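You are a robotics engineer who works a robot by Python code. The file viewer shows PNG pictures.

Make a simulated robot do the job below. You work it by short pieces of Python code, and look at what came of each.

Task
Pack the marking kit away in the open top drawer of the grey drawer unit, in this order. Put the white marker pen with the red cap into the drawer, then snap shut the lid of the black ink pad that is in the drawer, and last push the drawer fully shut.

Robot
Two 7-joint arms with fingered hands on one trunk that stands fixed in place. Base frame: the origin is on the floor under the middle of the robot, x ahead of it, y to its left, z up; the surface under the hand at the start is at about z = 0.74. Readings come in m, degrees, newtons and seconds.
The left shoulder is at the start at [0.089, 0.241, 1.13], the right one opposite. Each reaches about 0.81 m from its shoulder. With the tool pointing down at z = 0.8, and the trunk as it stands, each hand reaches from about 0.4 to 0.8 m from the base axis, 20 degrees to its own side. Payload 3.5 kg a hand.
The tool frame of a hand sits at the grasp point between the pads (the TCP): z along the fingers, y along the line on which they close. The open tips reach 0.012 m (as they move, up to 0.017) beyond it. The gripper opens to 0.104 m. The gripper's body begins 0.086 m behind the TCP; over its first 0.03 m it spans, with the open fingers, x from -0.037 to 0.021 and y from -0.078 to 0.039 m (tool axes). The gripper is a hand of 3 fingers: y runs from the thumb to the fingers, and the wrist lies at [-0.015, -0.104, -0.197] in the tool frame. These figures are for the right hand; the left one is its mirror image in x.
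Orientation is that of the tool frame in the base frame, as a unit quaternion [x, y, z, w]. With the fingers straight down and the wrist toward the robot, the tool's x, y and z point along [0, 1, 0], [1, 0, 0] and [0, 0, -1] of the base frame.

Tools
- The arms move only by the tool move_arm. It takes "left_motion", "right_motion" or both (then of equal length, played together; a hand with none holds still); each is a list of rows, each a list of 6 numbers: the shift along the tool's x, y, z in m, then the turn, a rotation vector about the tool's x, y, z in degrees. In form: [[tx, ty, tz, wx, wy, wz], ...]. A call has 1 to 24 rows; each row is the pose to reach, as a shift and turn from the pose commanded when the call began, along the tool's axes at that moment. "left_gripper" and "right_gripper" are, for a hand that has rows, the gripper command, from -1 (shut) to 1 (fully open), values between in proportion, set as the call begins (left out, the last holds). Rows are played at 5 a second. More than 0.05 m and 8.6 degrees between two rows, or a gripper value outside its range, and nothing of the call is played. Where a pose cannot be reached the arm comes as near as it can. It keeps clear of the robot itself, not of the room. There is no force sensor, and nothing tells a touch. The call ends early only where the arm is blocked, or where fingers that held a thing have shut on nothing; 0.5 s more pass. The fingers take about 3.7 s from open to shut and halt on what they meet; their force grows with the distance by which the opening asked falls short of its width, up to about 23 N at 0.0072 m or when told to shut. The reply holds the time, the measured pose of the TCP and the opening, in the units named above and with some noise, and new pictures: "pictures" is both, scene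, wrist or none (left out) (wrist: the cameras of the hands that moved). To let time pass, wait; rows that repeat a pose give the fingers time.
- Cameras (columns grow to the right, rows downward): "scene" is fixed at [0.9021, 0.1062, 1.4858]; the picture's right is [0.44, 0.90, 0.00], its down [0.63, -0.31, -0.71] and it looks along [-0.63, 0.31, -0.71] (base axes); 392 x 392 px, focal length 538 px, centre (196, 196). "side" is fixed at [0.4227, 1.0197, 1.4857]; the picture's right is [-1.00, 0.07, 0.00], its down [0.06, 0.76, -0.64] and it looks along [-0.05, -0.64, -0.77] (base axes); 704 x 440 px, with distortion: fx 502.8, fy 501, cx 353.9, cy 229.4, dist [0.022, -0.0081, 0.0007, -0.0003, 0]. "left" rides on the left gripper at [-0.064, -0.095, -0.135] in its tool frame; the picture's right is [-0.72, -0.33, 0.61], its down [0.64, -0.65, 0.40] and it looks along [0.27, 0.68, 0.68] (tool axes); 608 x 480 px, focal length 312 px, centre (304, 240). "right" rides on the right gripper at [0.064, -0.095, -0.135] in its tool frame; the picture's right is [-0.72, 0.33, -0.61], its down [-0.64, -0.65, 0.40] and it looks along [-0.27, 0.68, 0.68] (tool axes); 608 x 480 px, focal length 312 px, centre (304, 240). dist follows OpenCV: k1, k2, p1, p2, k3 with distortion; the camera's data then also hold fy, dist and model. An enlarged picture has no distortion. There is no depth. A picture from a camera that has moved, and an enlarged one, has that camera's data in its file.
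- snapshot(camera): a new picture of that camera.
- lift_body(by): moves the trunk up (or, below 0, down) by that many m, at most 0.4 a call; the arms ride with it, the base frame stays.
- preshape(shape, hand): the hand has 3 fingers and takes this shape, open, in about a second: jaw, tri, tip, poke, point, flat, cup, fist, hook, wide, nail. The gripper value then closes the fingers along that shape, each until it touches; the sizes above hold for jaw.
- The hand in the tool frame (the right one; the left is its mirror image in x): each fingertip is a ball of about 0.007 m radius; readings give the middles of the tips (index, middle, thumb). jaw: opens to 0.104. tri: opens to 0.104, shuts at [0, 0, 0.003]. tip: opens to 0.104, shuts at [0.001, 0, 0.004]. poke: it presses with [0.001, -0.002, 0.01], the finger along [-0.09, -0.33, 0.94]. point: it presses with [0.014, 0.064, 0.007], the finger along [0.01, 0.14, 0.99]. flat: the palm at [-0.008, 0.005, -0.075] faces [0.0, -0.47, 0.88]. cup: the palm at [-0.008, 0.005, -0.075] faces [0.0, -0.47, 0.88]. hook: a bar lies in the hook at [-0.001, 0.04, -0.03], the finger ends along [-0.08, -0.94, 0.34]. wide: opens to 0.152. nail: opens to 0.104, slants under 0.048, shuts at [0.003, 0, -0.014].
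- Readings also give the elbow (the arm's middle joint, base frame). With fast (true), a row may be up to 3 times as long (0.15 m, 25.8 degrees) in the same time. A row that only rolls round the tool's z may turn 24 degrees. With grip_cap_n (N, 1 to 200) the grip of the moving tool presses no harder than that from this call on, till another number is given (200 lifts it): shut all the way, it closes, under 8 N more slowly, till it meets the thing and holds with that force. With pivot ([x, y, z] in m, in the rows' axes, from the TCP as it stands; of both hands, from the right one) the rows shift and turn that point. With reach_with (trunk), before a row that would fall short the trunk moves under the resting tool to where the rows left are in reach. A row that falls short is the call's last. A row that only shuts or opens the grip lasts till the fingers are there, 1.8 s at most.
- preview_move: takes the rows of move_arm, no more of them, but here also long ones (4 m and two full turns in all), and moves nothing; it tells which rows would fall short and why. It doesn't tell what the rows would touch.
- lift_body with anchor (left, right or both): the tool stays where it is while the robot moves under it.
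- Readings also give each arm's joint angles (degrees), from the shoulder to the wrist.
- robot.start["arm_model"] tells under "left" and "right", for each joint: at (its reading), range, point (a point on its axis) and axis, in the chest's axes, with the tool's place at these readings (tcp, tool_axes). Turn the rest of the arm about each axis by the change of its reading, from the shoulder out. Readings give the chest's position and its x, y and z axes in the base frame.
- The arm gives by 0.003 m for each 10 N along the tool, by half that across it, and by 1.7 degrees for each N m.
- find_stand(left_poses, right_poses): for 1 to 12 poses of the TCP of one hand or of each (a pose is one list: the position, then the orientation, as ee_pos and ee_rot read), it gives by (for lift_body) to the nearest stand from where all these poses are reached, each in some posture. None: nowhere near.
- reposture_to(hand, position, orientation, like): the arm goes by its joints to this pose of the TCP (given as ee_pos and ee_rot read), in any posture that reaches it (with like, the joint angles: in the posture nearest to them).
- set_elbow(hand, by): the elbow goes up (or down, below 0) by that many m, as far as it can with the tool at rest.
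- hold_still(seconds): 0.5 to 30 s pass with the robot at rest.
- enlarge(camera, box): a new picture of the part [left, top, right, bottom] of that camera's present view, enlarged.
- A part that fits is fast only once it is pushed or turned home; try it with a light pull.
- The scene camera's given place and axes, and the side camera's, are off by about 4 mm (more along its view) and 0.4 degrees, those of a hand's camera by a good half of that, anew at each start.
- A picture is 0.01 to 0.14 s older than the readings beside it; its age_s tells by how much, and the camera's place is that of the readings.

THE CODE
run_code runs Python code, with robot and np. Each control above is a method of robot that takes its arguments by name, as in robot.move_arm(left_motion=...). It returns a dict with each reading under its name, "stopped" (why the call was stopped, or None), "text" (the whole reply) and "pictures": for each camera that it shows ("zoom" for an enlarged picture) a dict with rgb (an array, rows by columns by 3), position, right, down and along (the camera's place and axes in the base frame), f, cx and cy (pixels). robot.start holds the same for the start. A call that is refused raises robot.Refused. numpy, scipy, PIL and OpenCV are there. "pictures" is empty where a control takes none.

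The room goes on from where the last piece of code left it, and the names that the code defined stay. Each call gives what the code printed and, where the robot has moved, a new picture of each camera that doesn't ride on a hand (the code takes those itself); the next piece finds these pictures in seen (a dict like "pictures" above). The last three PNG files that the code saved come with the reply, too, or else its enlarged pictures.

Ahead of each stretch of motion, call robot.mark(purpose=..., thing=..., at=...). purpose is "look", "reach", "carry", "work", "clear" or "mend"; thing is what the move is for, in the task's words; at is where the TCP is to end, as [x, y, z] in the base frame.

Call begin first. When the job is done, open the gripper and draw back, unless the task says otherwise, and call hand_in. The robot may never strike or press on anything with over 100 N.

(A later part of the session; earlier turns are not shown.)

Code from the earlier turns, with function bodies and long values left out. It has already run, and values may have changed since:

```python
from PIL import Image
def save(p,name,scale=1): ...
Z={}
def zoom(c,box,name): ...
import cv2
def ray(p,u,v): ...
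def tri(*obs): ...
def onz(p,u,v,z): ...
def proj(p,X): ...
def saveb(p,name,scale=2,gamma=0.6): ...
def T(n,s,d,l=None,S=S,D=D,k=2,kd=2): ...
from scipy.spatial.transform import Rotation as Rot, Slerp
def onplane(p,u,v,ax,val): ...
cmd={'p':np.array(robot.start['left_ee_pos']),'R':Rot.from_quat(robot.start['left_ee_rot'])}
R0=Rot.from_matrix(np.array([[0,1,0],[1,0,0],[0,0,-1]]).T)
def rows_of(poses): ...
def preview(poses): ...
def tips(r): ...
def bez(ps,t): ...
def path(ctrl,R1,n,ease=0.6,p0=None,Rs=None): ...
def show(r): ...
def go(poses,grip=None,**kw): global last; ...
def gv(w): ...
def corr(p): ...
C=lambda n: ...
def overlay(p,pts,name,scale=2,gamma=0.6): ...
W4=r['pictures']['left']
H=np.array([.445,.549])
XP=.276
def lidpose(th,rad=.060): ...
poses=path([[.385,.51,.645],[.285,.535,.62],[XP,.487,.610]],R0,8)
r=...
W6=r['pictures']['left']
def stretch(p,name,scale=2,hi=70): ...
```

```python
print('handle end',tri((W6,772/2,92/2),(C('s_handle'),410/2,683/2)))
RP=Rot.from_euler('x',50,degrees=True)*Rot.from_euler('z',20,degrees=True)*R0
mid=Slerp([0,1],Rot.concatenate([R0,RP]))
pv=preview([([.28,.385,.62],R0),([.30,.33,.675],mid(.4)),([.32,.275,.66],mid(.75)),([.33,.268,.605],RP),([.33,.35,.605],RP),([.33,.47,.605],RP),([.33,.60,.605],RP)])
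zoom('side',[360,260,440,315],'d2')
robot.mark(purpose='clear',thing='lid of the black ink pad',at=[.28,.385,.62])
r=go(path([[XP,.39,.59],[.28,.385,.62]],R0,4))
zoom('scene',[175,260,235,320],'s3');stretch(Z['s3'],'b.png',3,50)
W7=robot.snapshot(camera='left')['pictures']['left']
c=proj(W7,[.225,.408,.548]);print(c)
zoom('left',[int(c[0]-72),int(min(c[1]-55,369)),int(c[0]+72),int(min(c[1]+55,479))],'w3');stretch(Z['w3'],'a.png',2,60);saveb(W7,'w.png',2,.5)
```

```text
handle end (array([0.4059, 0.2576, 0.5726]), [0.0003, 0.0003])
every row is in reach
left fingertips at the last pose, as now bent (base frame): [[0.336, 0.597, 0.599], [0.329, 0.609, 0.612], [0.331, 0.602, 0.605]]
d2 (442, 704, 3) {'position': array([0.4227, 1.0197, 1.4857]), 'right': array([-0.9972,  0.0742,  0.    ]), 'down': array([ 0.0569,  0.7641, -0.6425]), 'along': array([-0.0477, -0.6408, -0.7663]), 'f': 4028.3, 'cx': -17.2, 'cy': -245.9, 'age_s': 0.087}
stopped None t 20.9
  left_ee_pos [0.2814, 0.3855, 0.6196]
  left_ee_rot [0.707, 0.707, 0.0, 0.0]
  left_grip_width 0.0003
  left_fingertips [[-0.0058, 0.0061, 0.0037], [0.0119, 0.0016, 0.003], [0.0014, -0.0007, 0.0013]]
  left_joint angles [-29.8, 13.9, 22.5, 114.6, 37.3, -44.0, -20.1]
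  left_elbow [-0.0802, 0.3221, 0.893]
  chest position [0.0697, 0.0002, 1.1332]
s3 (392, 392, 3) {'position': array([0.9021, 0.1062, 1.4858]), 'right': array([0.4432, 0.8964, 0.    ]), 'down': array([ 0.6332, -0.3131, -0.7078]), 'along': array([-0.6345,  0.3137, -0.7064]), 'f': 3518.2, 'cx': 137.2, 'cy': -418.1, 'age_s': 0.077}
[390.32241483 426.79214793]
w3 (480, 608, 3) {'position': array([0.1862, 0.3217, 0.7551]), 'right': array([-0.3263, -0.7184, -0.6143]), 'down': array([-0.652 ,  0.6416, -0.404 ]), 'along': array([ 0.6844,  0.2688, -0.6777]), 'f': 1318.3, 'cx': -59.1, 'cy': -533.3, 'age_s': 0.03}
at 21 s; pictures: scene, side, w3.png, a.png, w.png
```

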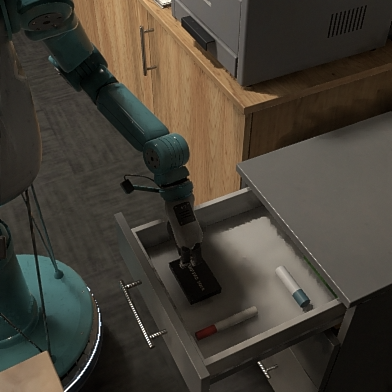

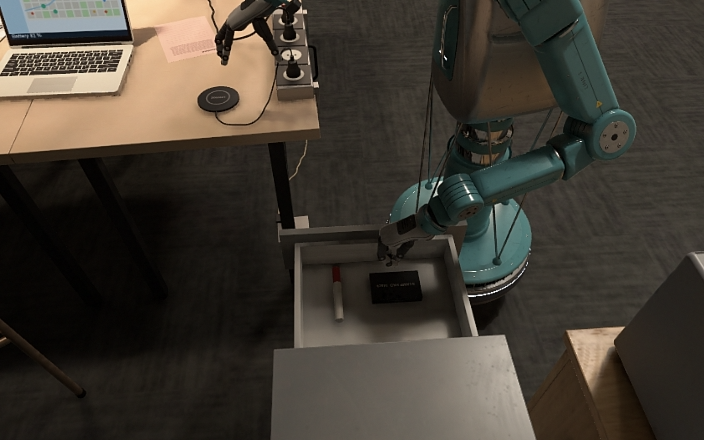

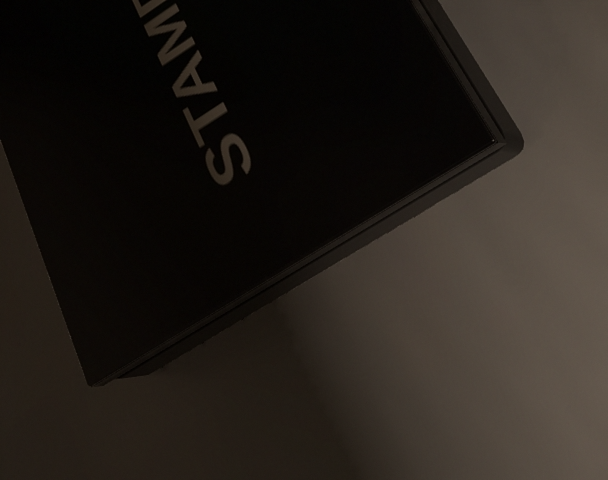

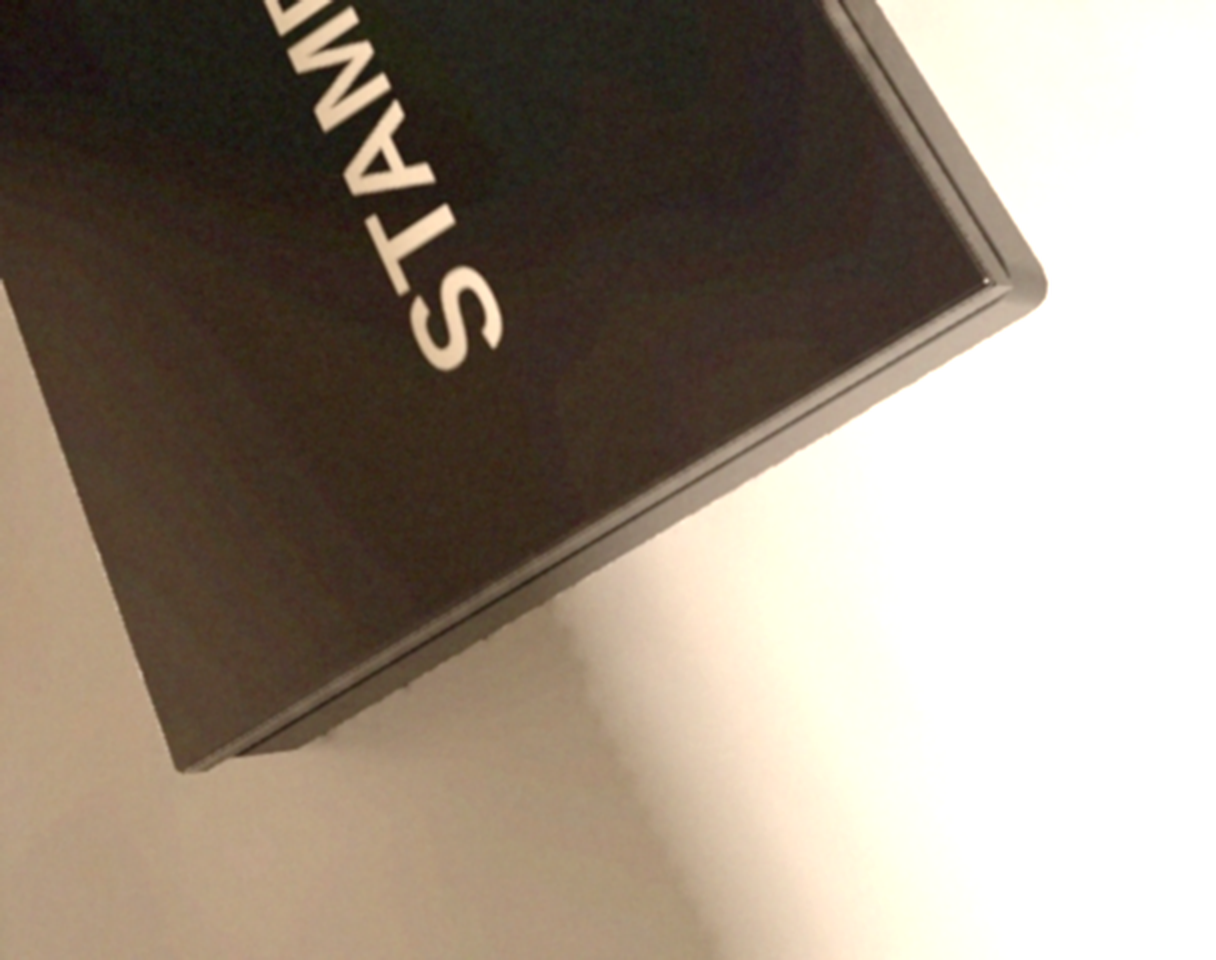

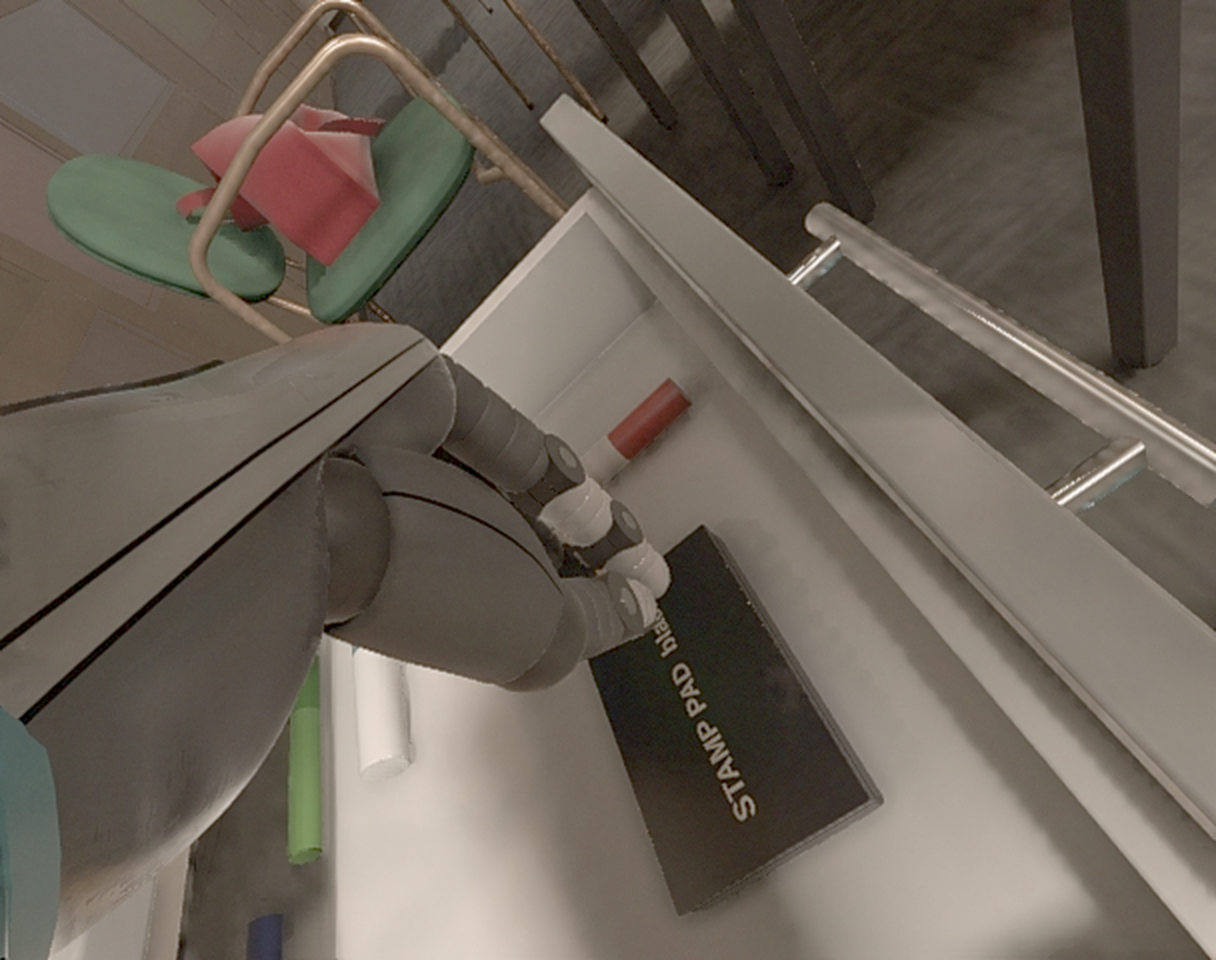

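```python
a=np.asarray(Z['s2']['rgb']).astype(np.float32).mean(2)[150:208,150:200];b=np.asarray(Z['s3']['rgb']).astype(np.float32).mean(2)[150:208,150:200]
print('lid text shift px (0.32 mm each)',cv2.findTransformECC(a,b,np.eye(2,3,dtype=np.float32),cv2.MOTION_TRANSLATION))
zoom('scene',[270,290,370,390],'s4');saveb(Z['s4'],'a.png',2.5,.45)
print('lower front corner',onplane(C('s_dr'),678/2,653/2,0,.528),onplane(C('s_dr'),697/2,645/2,0,.528))
stretch(Z['s3'],'b.png',2.5,50)
```

```text
lid text shift px (0.32 mm each) (0.9801779343213016, array([[ 1.        ,  0.        , -1.5853722 ],
       [ 0.        ,  1.        , -0.43937272]], dtype=float32))
s4 (392, 392, 3) {'position': array([0.9021, 0.1062, 1.4858]), 'right': array([0.4432, 0.8964, 0.    ]), 'down': array([ 0.6332, -0.3131, -0.7078]), 'along': array([-0.6345,  0.3137, -0.7064]), 'f': 2110.9, 'cx': -290.1, 'cy': -368.5, 'age_s': 0.077}
lower front corner [0.528  0.5977 0.4997] [0.528  0.6145 0.4975]
at 21 s; pictures: s4.png, a.png, b.png
```

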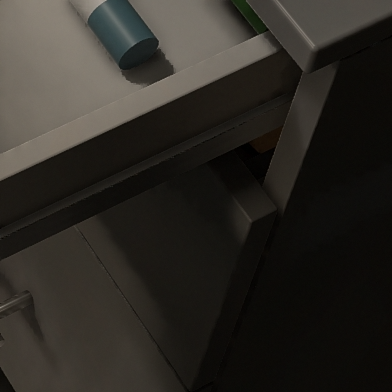

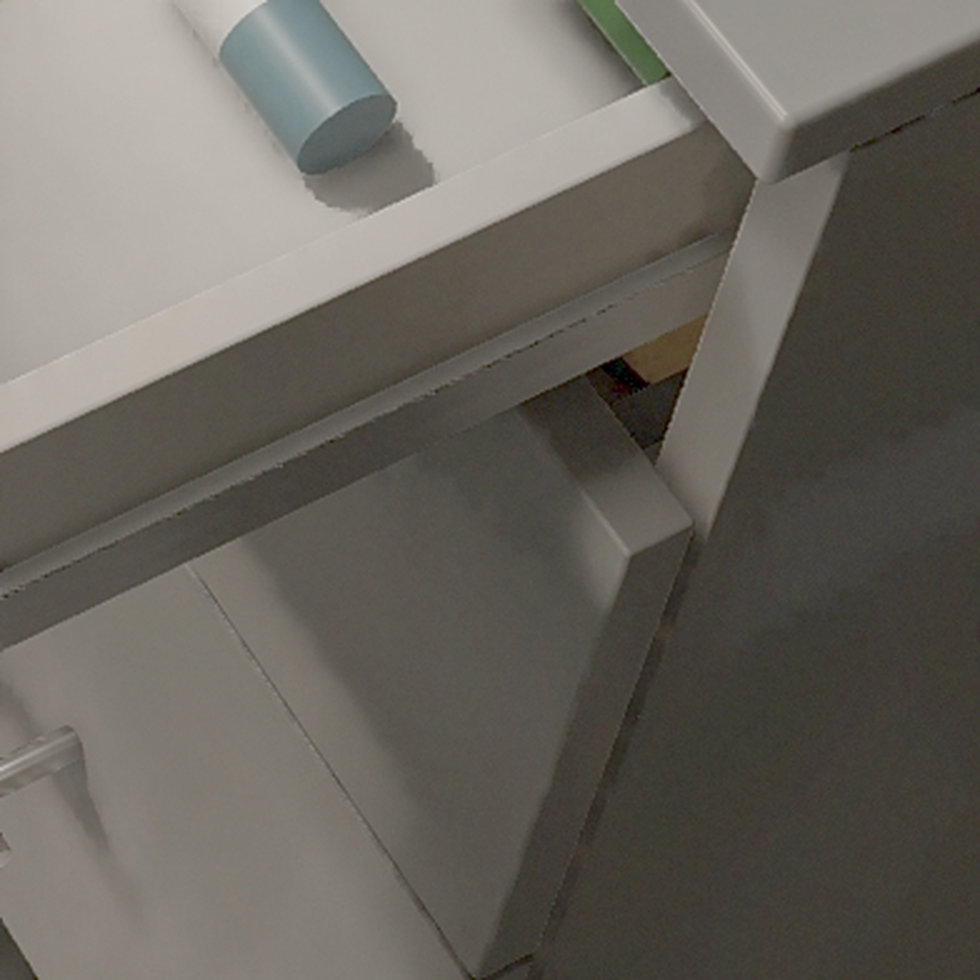

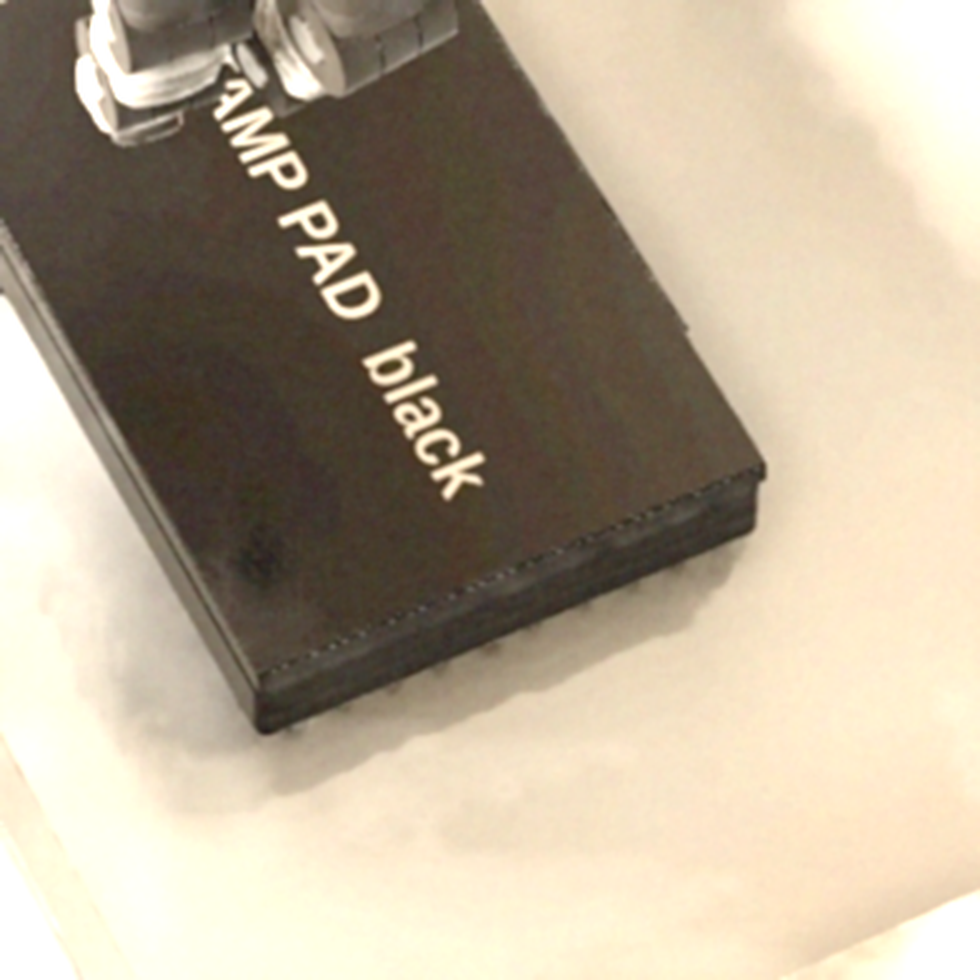

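```python
poses=path([[.285,.38,.71],[.32,.255,.72],[.33,.255,.64],[.33,.27,.607]],RP,11,ease=.4)
print(np.array([p for p,_ in poses]).round(3))
for p,R in poses:
    pts=R.apply([[-.064,-.095,-.135],[-.015,0.006,.006],[.012,.002,.011],[-.024,-.05,-.08]])+p
    for q in pts: assert not(.287<q[1]<.325 and q[2]<.648),(p,q)
preview(poses)
robot.mark(purpose='reach',thing='top drawer of the grey drawer unit',at=[.33,.27,.607])
r=go(poses,pictures='wrist')
W8=r['pictures']['left'];saveb(W8,'w.png',2,.5)
zoom('scene',[40,200,220,380],'s1');overlay(C('s1'),tips(r),'b.png',2.5,.5)
```

```text
[[0.281 0.383 0.634]
 [0.284 0.377 0.651]
 [0.288 0.365 0.668]
 [0.294 0.347 0.681]
 [0.301 0.325 0.688]
 [0.309 0.302 0.687]
 [0.317 0.282 0.676]
 [0.324 0.269 0.658]
 [0.328 0.264 0.639]
 [0.329 0.266 0.621]
 [0.33  0.27  0.607]]
every row is in reach
left fingertips at the last pose, as now bent (base frame): [[0.339, 0.271, 0.601], [0.329, 0.28, 0.614], [0.33, 0.271, 0.607]]
stopped None t 24.8
  left_ee_pos [0.3323, 0.2711, 0.6074]
  left_ee_rot [0.52, 0.742, 0.348, -0.24]
  left_grip_width 0.0003
  left_fingertips [[-0.0058, 0.0061, 0.0037], [0.0121, 0.0027, 0.0035], [0.0008, -0.0028, 0.0018]]
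  left_joint angles [-2.6, 10.4, -40.6, 88.2, -70.2, -87.6, 59.1]
  left_elbow [0.0391, 0.2767, 0.8325]
  chest position [0.0695, 0.0001, 1.134]
s1 (392, 392, 3) {'position': array([0.9021, 0.1062, 1.4858]), 'right': array([0.4432, 0.8964, 0.    ]), 'down': array([ 0.6332, -0.3131, -0.7078]), 'along': array([-0.6345,  0.3137, -0.7064]), 'f': 1172.7, 'cx': 339.7, 'cy': -8.7, 'age_s': 0.058}
at 25 s; pictures: scene, side, w.png, s1.png, b.png
```

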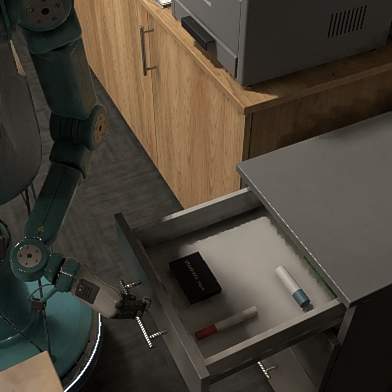

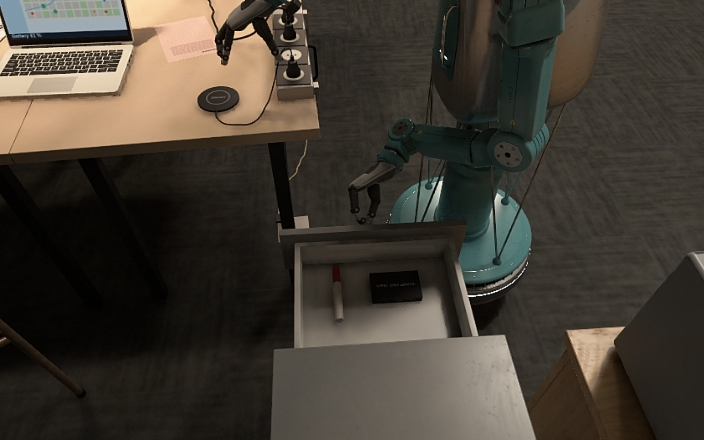

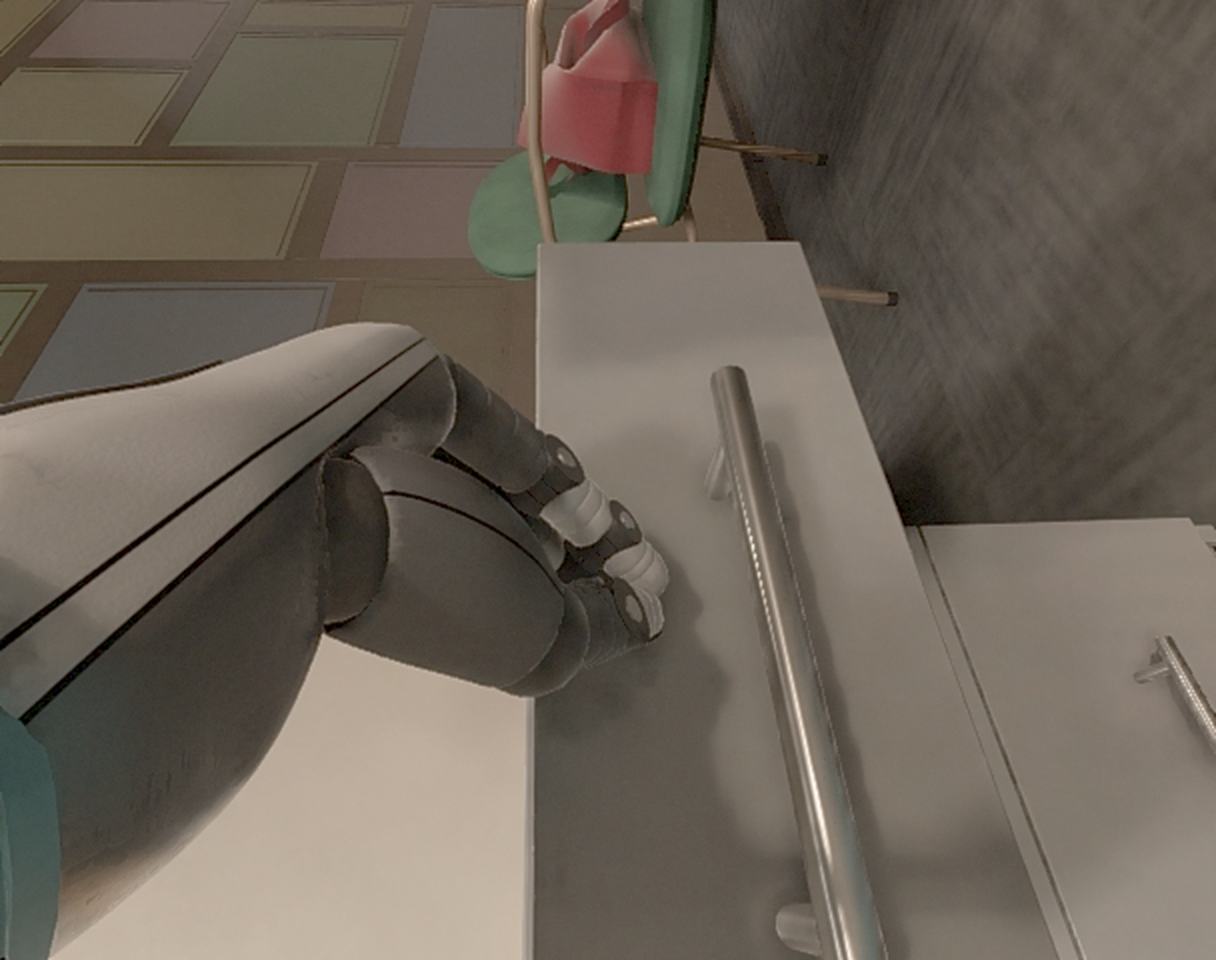

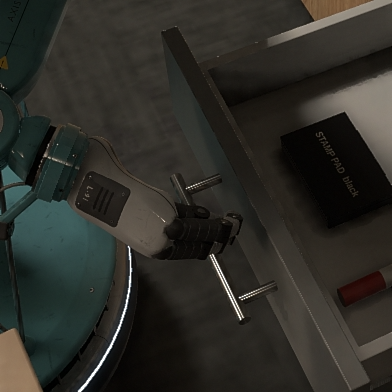

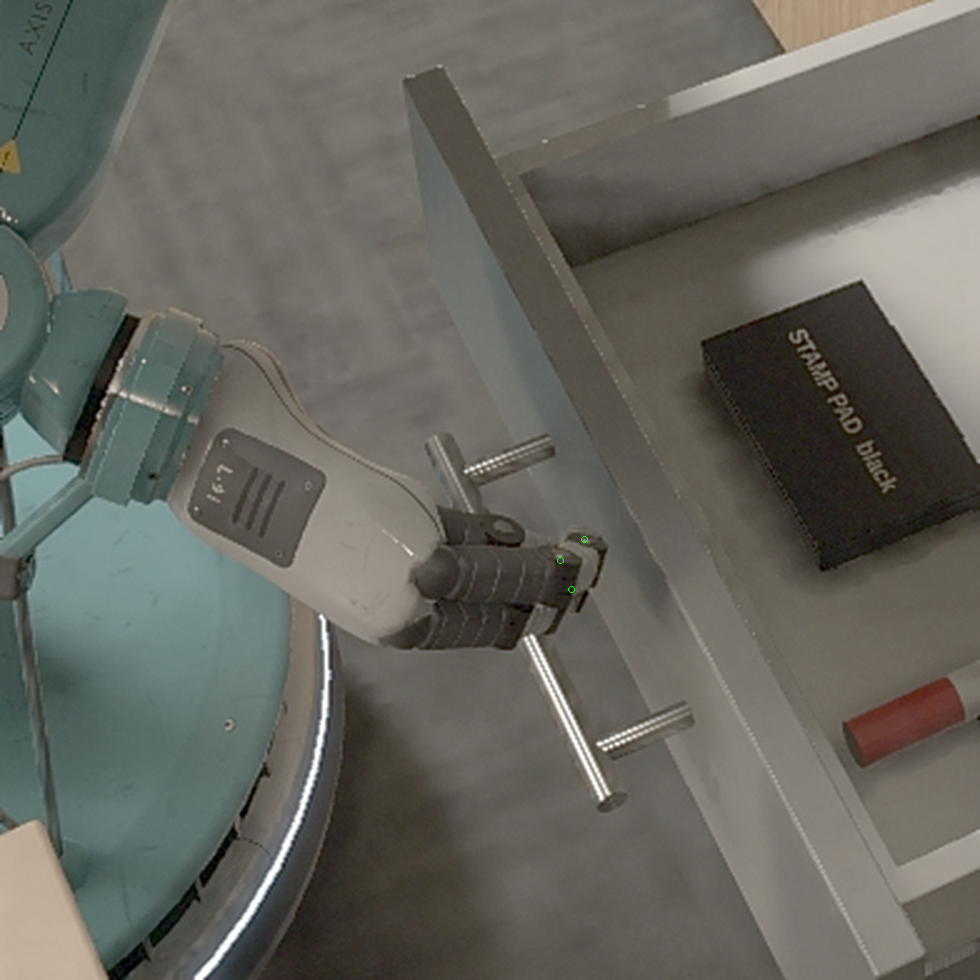

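```python
zoom('scene',[190,240,340,390],'g0')
robot.mark(purpose='work',thing='top drawer of the grey drawer unit',at=[.33,.585,.605])
r=go(path([[.33,.318,.605]],RP,11,ease=.7))
zoom('scene',[190,240,340,390],'g1')
saveb(Z['g0'],'a.png',2,.5);saveb(Z['g1'],'b.png',2,.5)
def blob(p,kind):
    a=np.asarray(p['rgb']).astype(float)
    m=(a[...,2]>a[...,0]*1.15+3)&(a[...,1]>25) if kind=='b' else (a[...,0]>a[...,1]*2.2)&(a[...,0]>30)
    n,l,s,c=cv2.connectedComponentsWithStats(m.astype(np.uint8));i=1+np.argmax(s[1:,4]);return onz(corr(p),*c[i],.548),s[i,4]
for n in ['g0','g1']: print(n,blob(Z[n],'b'),blob(Z[n],'r'))
```

```text
g0 (392, 392, 3) {'position': array([0.9021, 0.1062, 1.4858]), 'right': array([0.4432, 0.8964, 0.    ]), 'down': array([ 0.6332, -0.3131, -0.7078]), 'along': array([-0.6345,  0.3137, -0.7064]), 'f': 1407.3, 'cx': 15.7, 'cy': -115.0, 'age_s': 0.058}
stopped None t 27.4
  left_ee_pos [0.3318, 0.3156, 0.6052]
  left_ee_rot [0.521, 0.742, 0.347, -0.24]
  left_grip_width 0.0003
  left_fingertips [[-0.0058, 0.0061, 0.0037], [0.0113, 0.001, 0.0026], [0.0009, -0.0032, 0.002]]
  left_joint angles [-4.5, 16.1, -37.1, 91.3, -67.1, -83.9, 59.9]
  left_elbow [0.0337, 0.306, 0.8415]
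  chest position [0.0695, -0.0001, 1.134]
g1 (392, 392, 3) {'position': array([0.9021, 0.1062, 1.4858]), 'right': array([0.4432, 0.8964, 0.    ]), 'down': array([ 0.6332, -0.3131, -0.7078]), 'along': array([-0.6345,  0.3137, -0.7064]), 'f': 1407.3, 'cx': 15.7, 'cy': -115.0, 'age_s': 0.074}
g0 (array([0.4207, 0.589 , 0.548 ]), np.int32(359)) (array([0.4083, 0.37  , 0.548 ]), np.int32(1011))
g1 (array([0.4206, 0.6206, 0.548 ]), np.int32(364)) (array([0.4084, 0.406 , 0.548 ]), np.int32(876))
at 28 s; pictures: scene, side, g1.png, a.png, b.png
```

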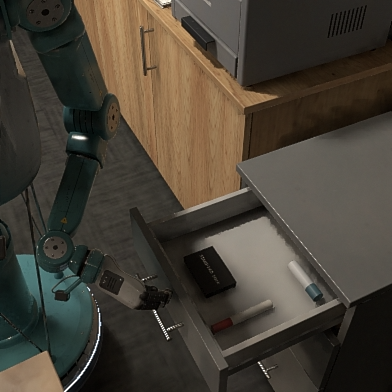

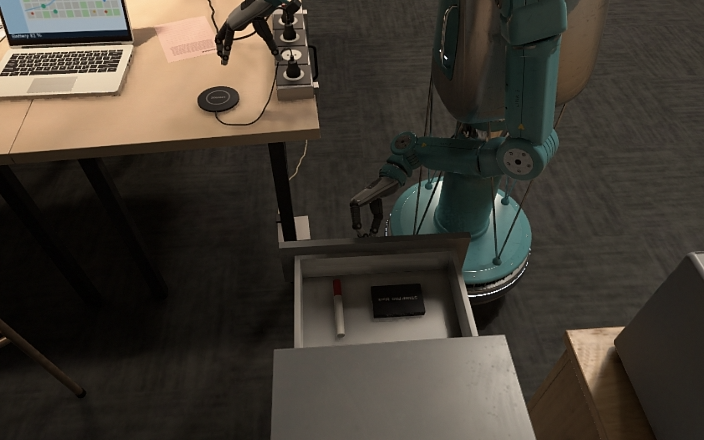

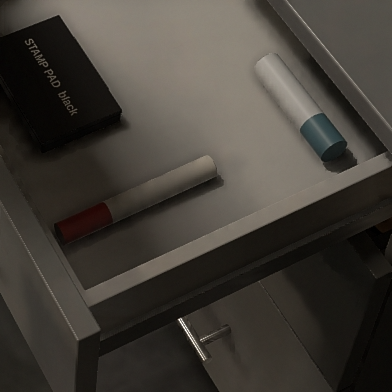

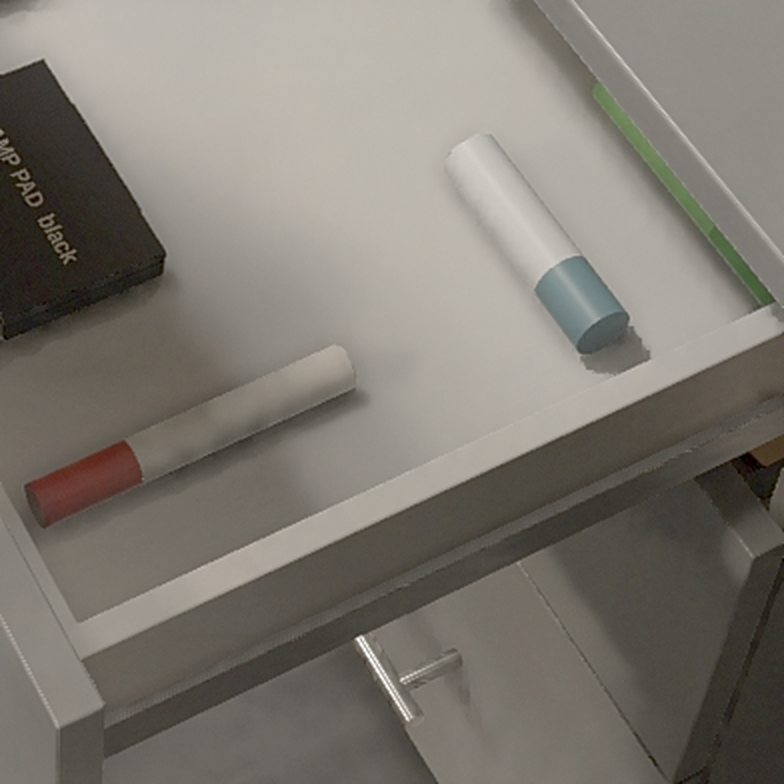

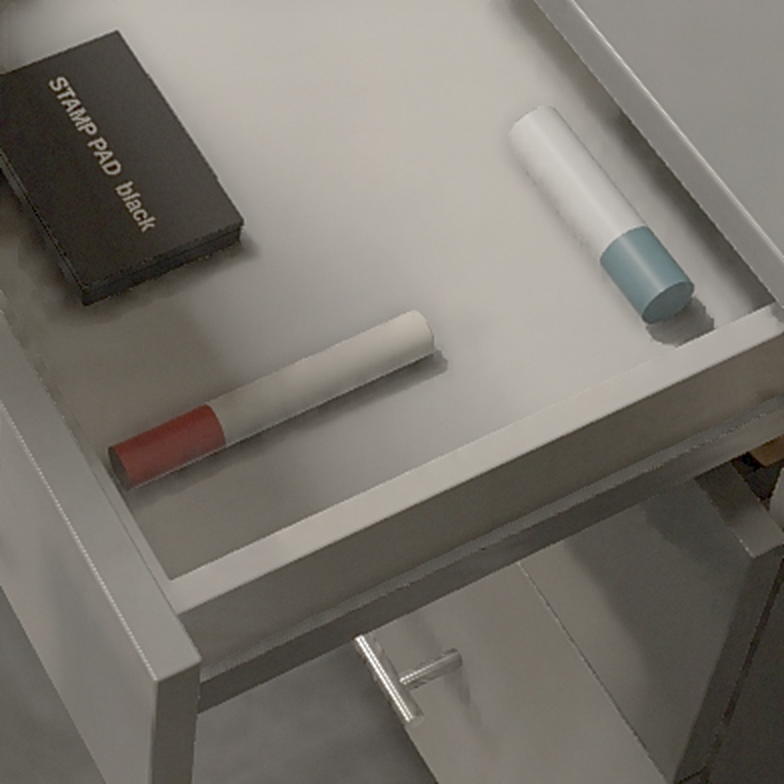

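```python
zoom('scene',[190,240,340,390],'g2');print(blob(Z['g2'],'b'),blob(Z['g2'],'r'))
def push(y1,w):
    w=np.array(w,float);y0=cmd['p'][1];return [([.33,y0+(y1-y0)*s,.605],RP) for s in np.cumsum(w)/w.sum()]
r=go(push(.457,[.3,.6,.85]+[1]*19+[.8,.45]))
if not r['stopped']:
    r=go(push(.586,[.4,.75]+[1]*17+[.85,.7,.55,.4,.3]),pictures='wrist')
    saveb(r['pictures']['left'],'w.png',2,.5)
zoom('scene',[270,290,370,390],'s5');saveb(Z['s5'],'a.png',2.5,.45)
```

```text
g2 (392, 392, 3) {'position': array([0.9021, 0.1062, 1.4858]), 'right': array([0.4432, 0.8964, 0.    ]), 'down': array([ 0.6332, -0.3131, -0.7078]), 'along': array([-0.6345,  0.3137, -0.7064]), 'f': 1407.3, 'cx': 15.7, 'cy': -115.0, 'age_s': 0.102}
(array([0.4224, 0.6391, 0.548 ]), np.int32(384)) (array([0.4083, 0.4061, 0.548 ]), np.int32(882))
stopped None t 36.2
  left_ee_pos [0.3325, 0.4552, 0.6055]
  left_ee_rot [0.519, 0.743, 0.347, -0.239]
  left_grip_width 0.0003
  left_fingertips [[-0.0058, 0.0061, 0.0037], [0.0113, 0.001, 0.0026], [0.0009, -0.0032, 0.002]]
  left_joint angles [-9.5, 32.5, -27.1, 93.6, -56.3, -72.5, 65.6]
  left_elbow [0.0221, 0.3924, 0.8759]
  chest position [0.0697, -0.0002, 1.1327]
stopped None t 41.3
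  left_ee_pos [0.3333, 0.5808, 0.605]
  left_ee_rot [0.521, 0.743, 0.347, -0.238]
  left_grip_width 0.0003
  left_fingertips [[-0.0058, 0.0061, 0.0037], [0.0113, 0.001, 0.0026], [0.0002, -0.0048, 0.0019]]
  left_joint angles [-10.6, 44.0, -20.3, 83.1, -50.5, -57.7, 75.5]
  left_elbow [0.0319, 0.4433, 0.9132]
  chest position [0.0692, 0.0003, 1.1346]
s5 (392, 392, 3) {'position': array([0.9021, 0.1062, 1.4858]), 'right': array([0.4432, 0.8964, 0.    ]), 'down': array([ 0.6332, -0.3131, -0.7078]), 'along': array([-0.6345,  0.3137, -0.7064]), 'f': 2110.9, 'cx': -290.1, 'cy': -368.5, 'age_s': 0.114}
at 41 s; pictures: scene, side, w.png, s5.png, a.png
```

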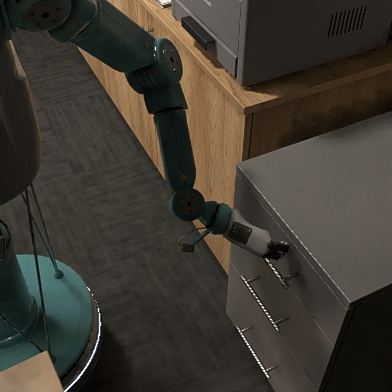

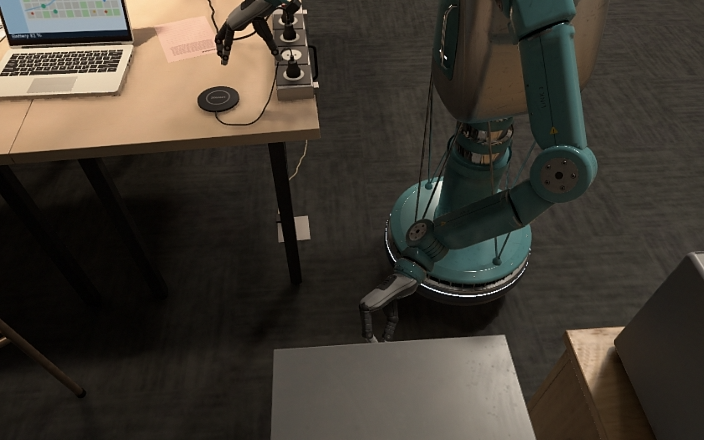

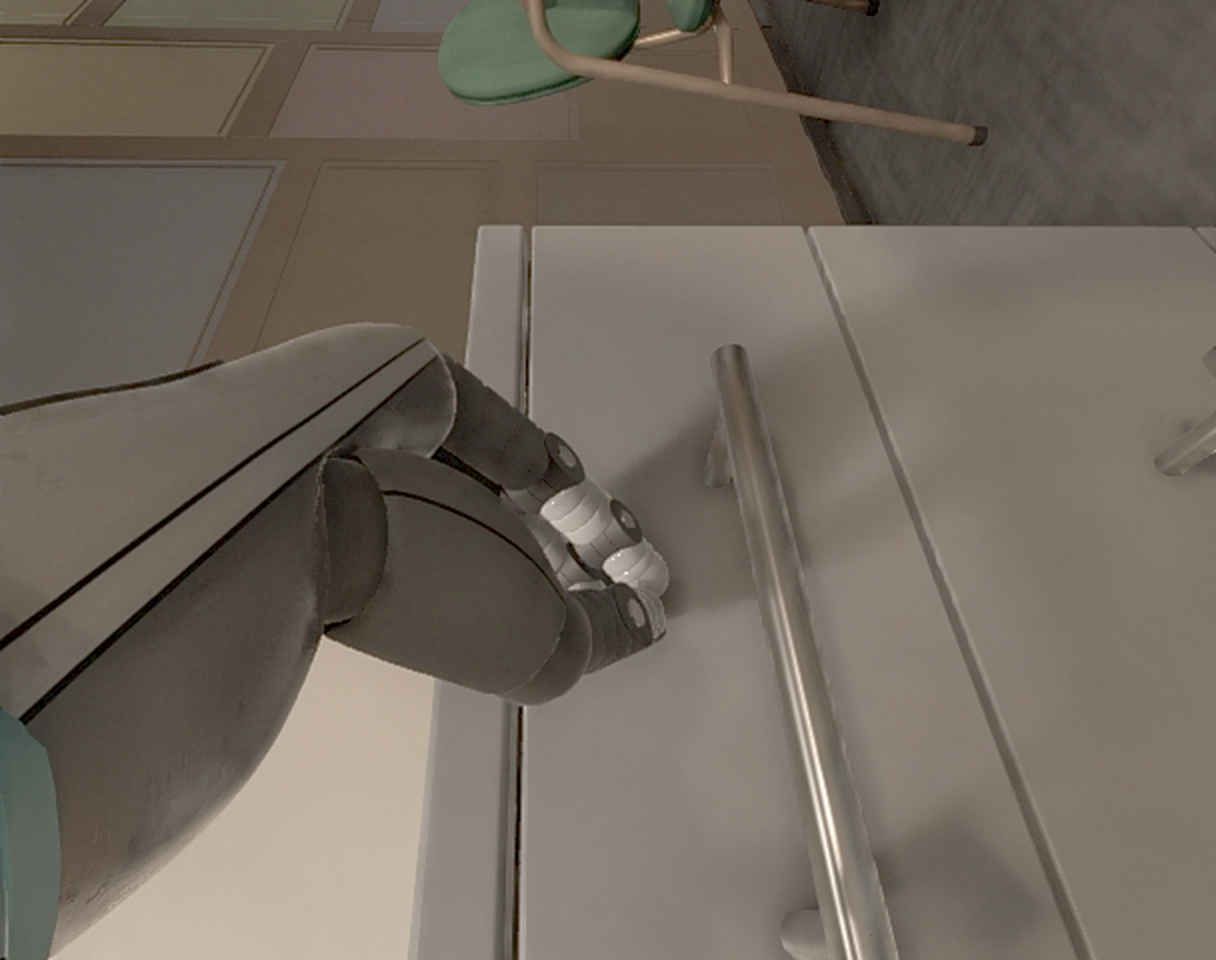

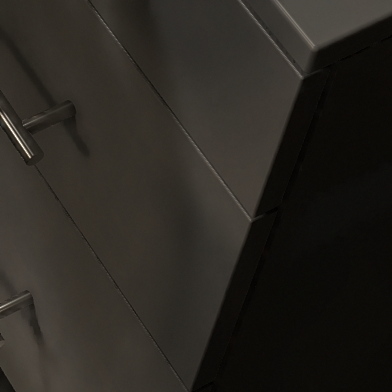

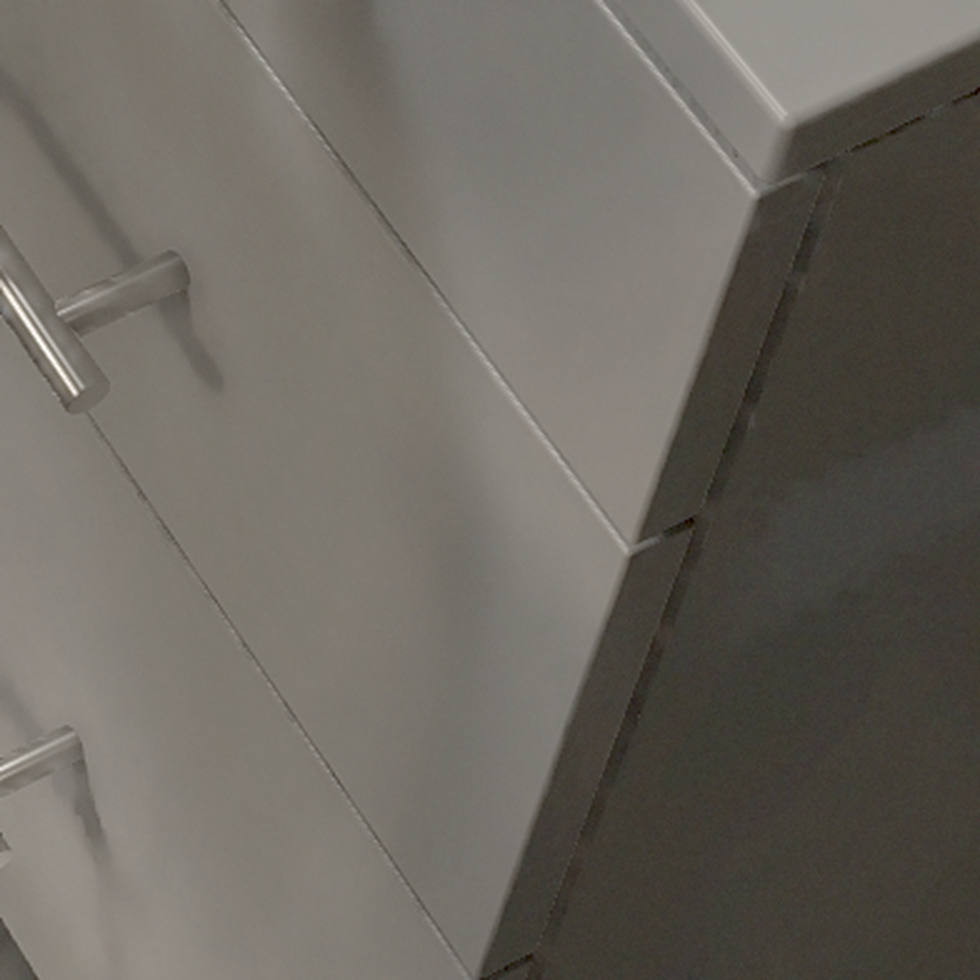

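```python
robot.mark(purpose='clear',thing='top drawer of the grey drawer unit',at=[.34,.46,.72])
r=go(path([[.33,.52,.64],[.34,.46,.72]],mid(.6),12),grip=1)
zoom('scene',[270,290,370,390],'s6');saveb(Z['s6'],'a.png',2.5,.45)
```

```text
stopped None t 44.1
  left_ee_pos [0.3419, 0.4597, 0.7191]
  left_ee_rot [0.613, 0.746, 0.214, -0.148]
  left_grip_width 0.0973
  left_fingertips [[-0.0057, 0.0572, 0.0031], [0.0107, 0.06, 0.0043], [-0.0001, -0.0582, 0.0004]]
  left_joint angles [-27.3, 62.3, -8.8, 128.0, -17.6, -69.1, 62.3]
  left_elbow [0.0228, 0.5038, 0.9993]
  chest position [0.0696, -0.0005, 1.134]
s6 (392, 392, 3) {'position': array([0.9021, 0.1062, 1.4858]), 'right': array([0.4432, 0.8964, 0.    ]), 'down': array([ 0.6332, -0.3131, -0.7078]), 'along': array([-0.6345,  0.3137, -0.7064]), 'f': 2110.9, 'cx': -290.1, 'cy': -368.5, 'age_s': 0.066}
at 44 s; pictures: scene, side, s6.png, a.png
```

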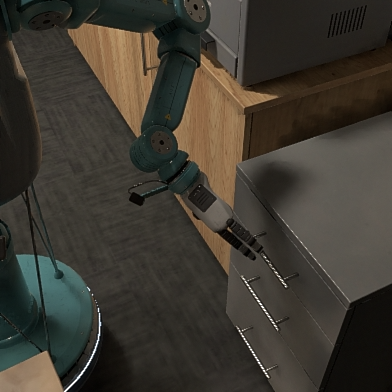

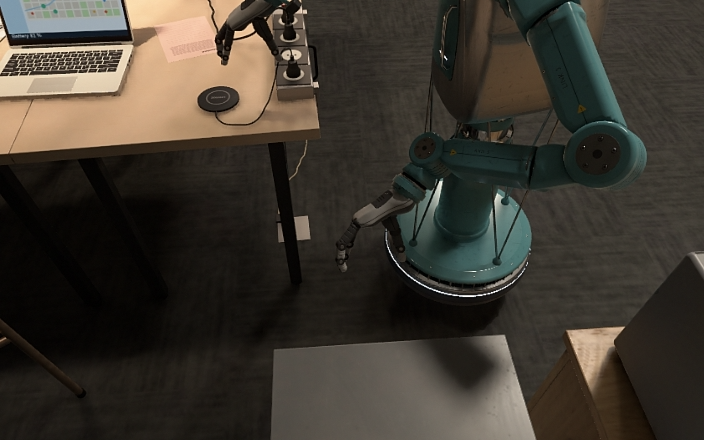

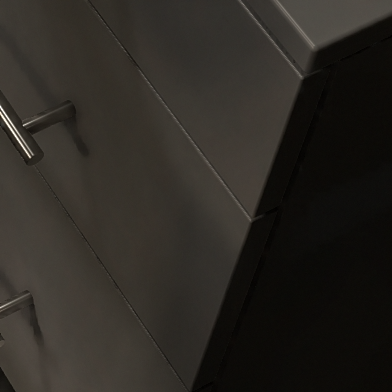

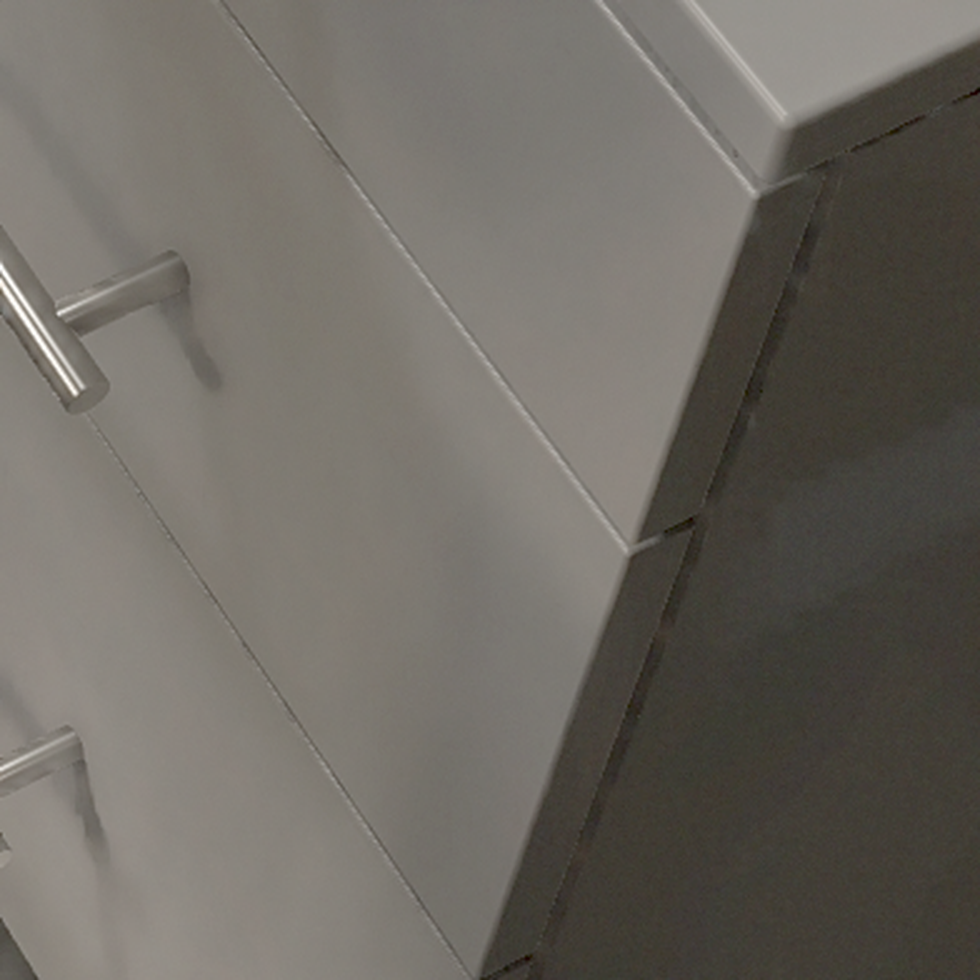

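Request:
hand_in()

```text
Handed in.
```

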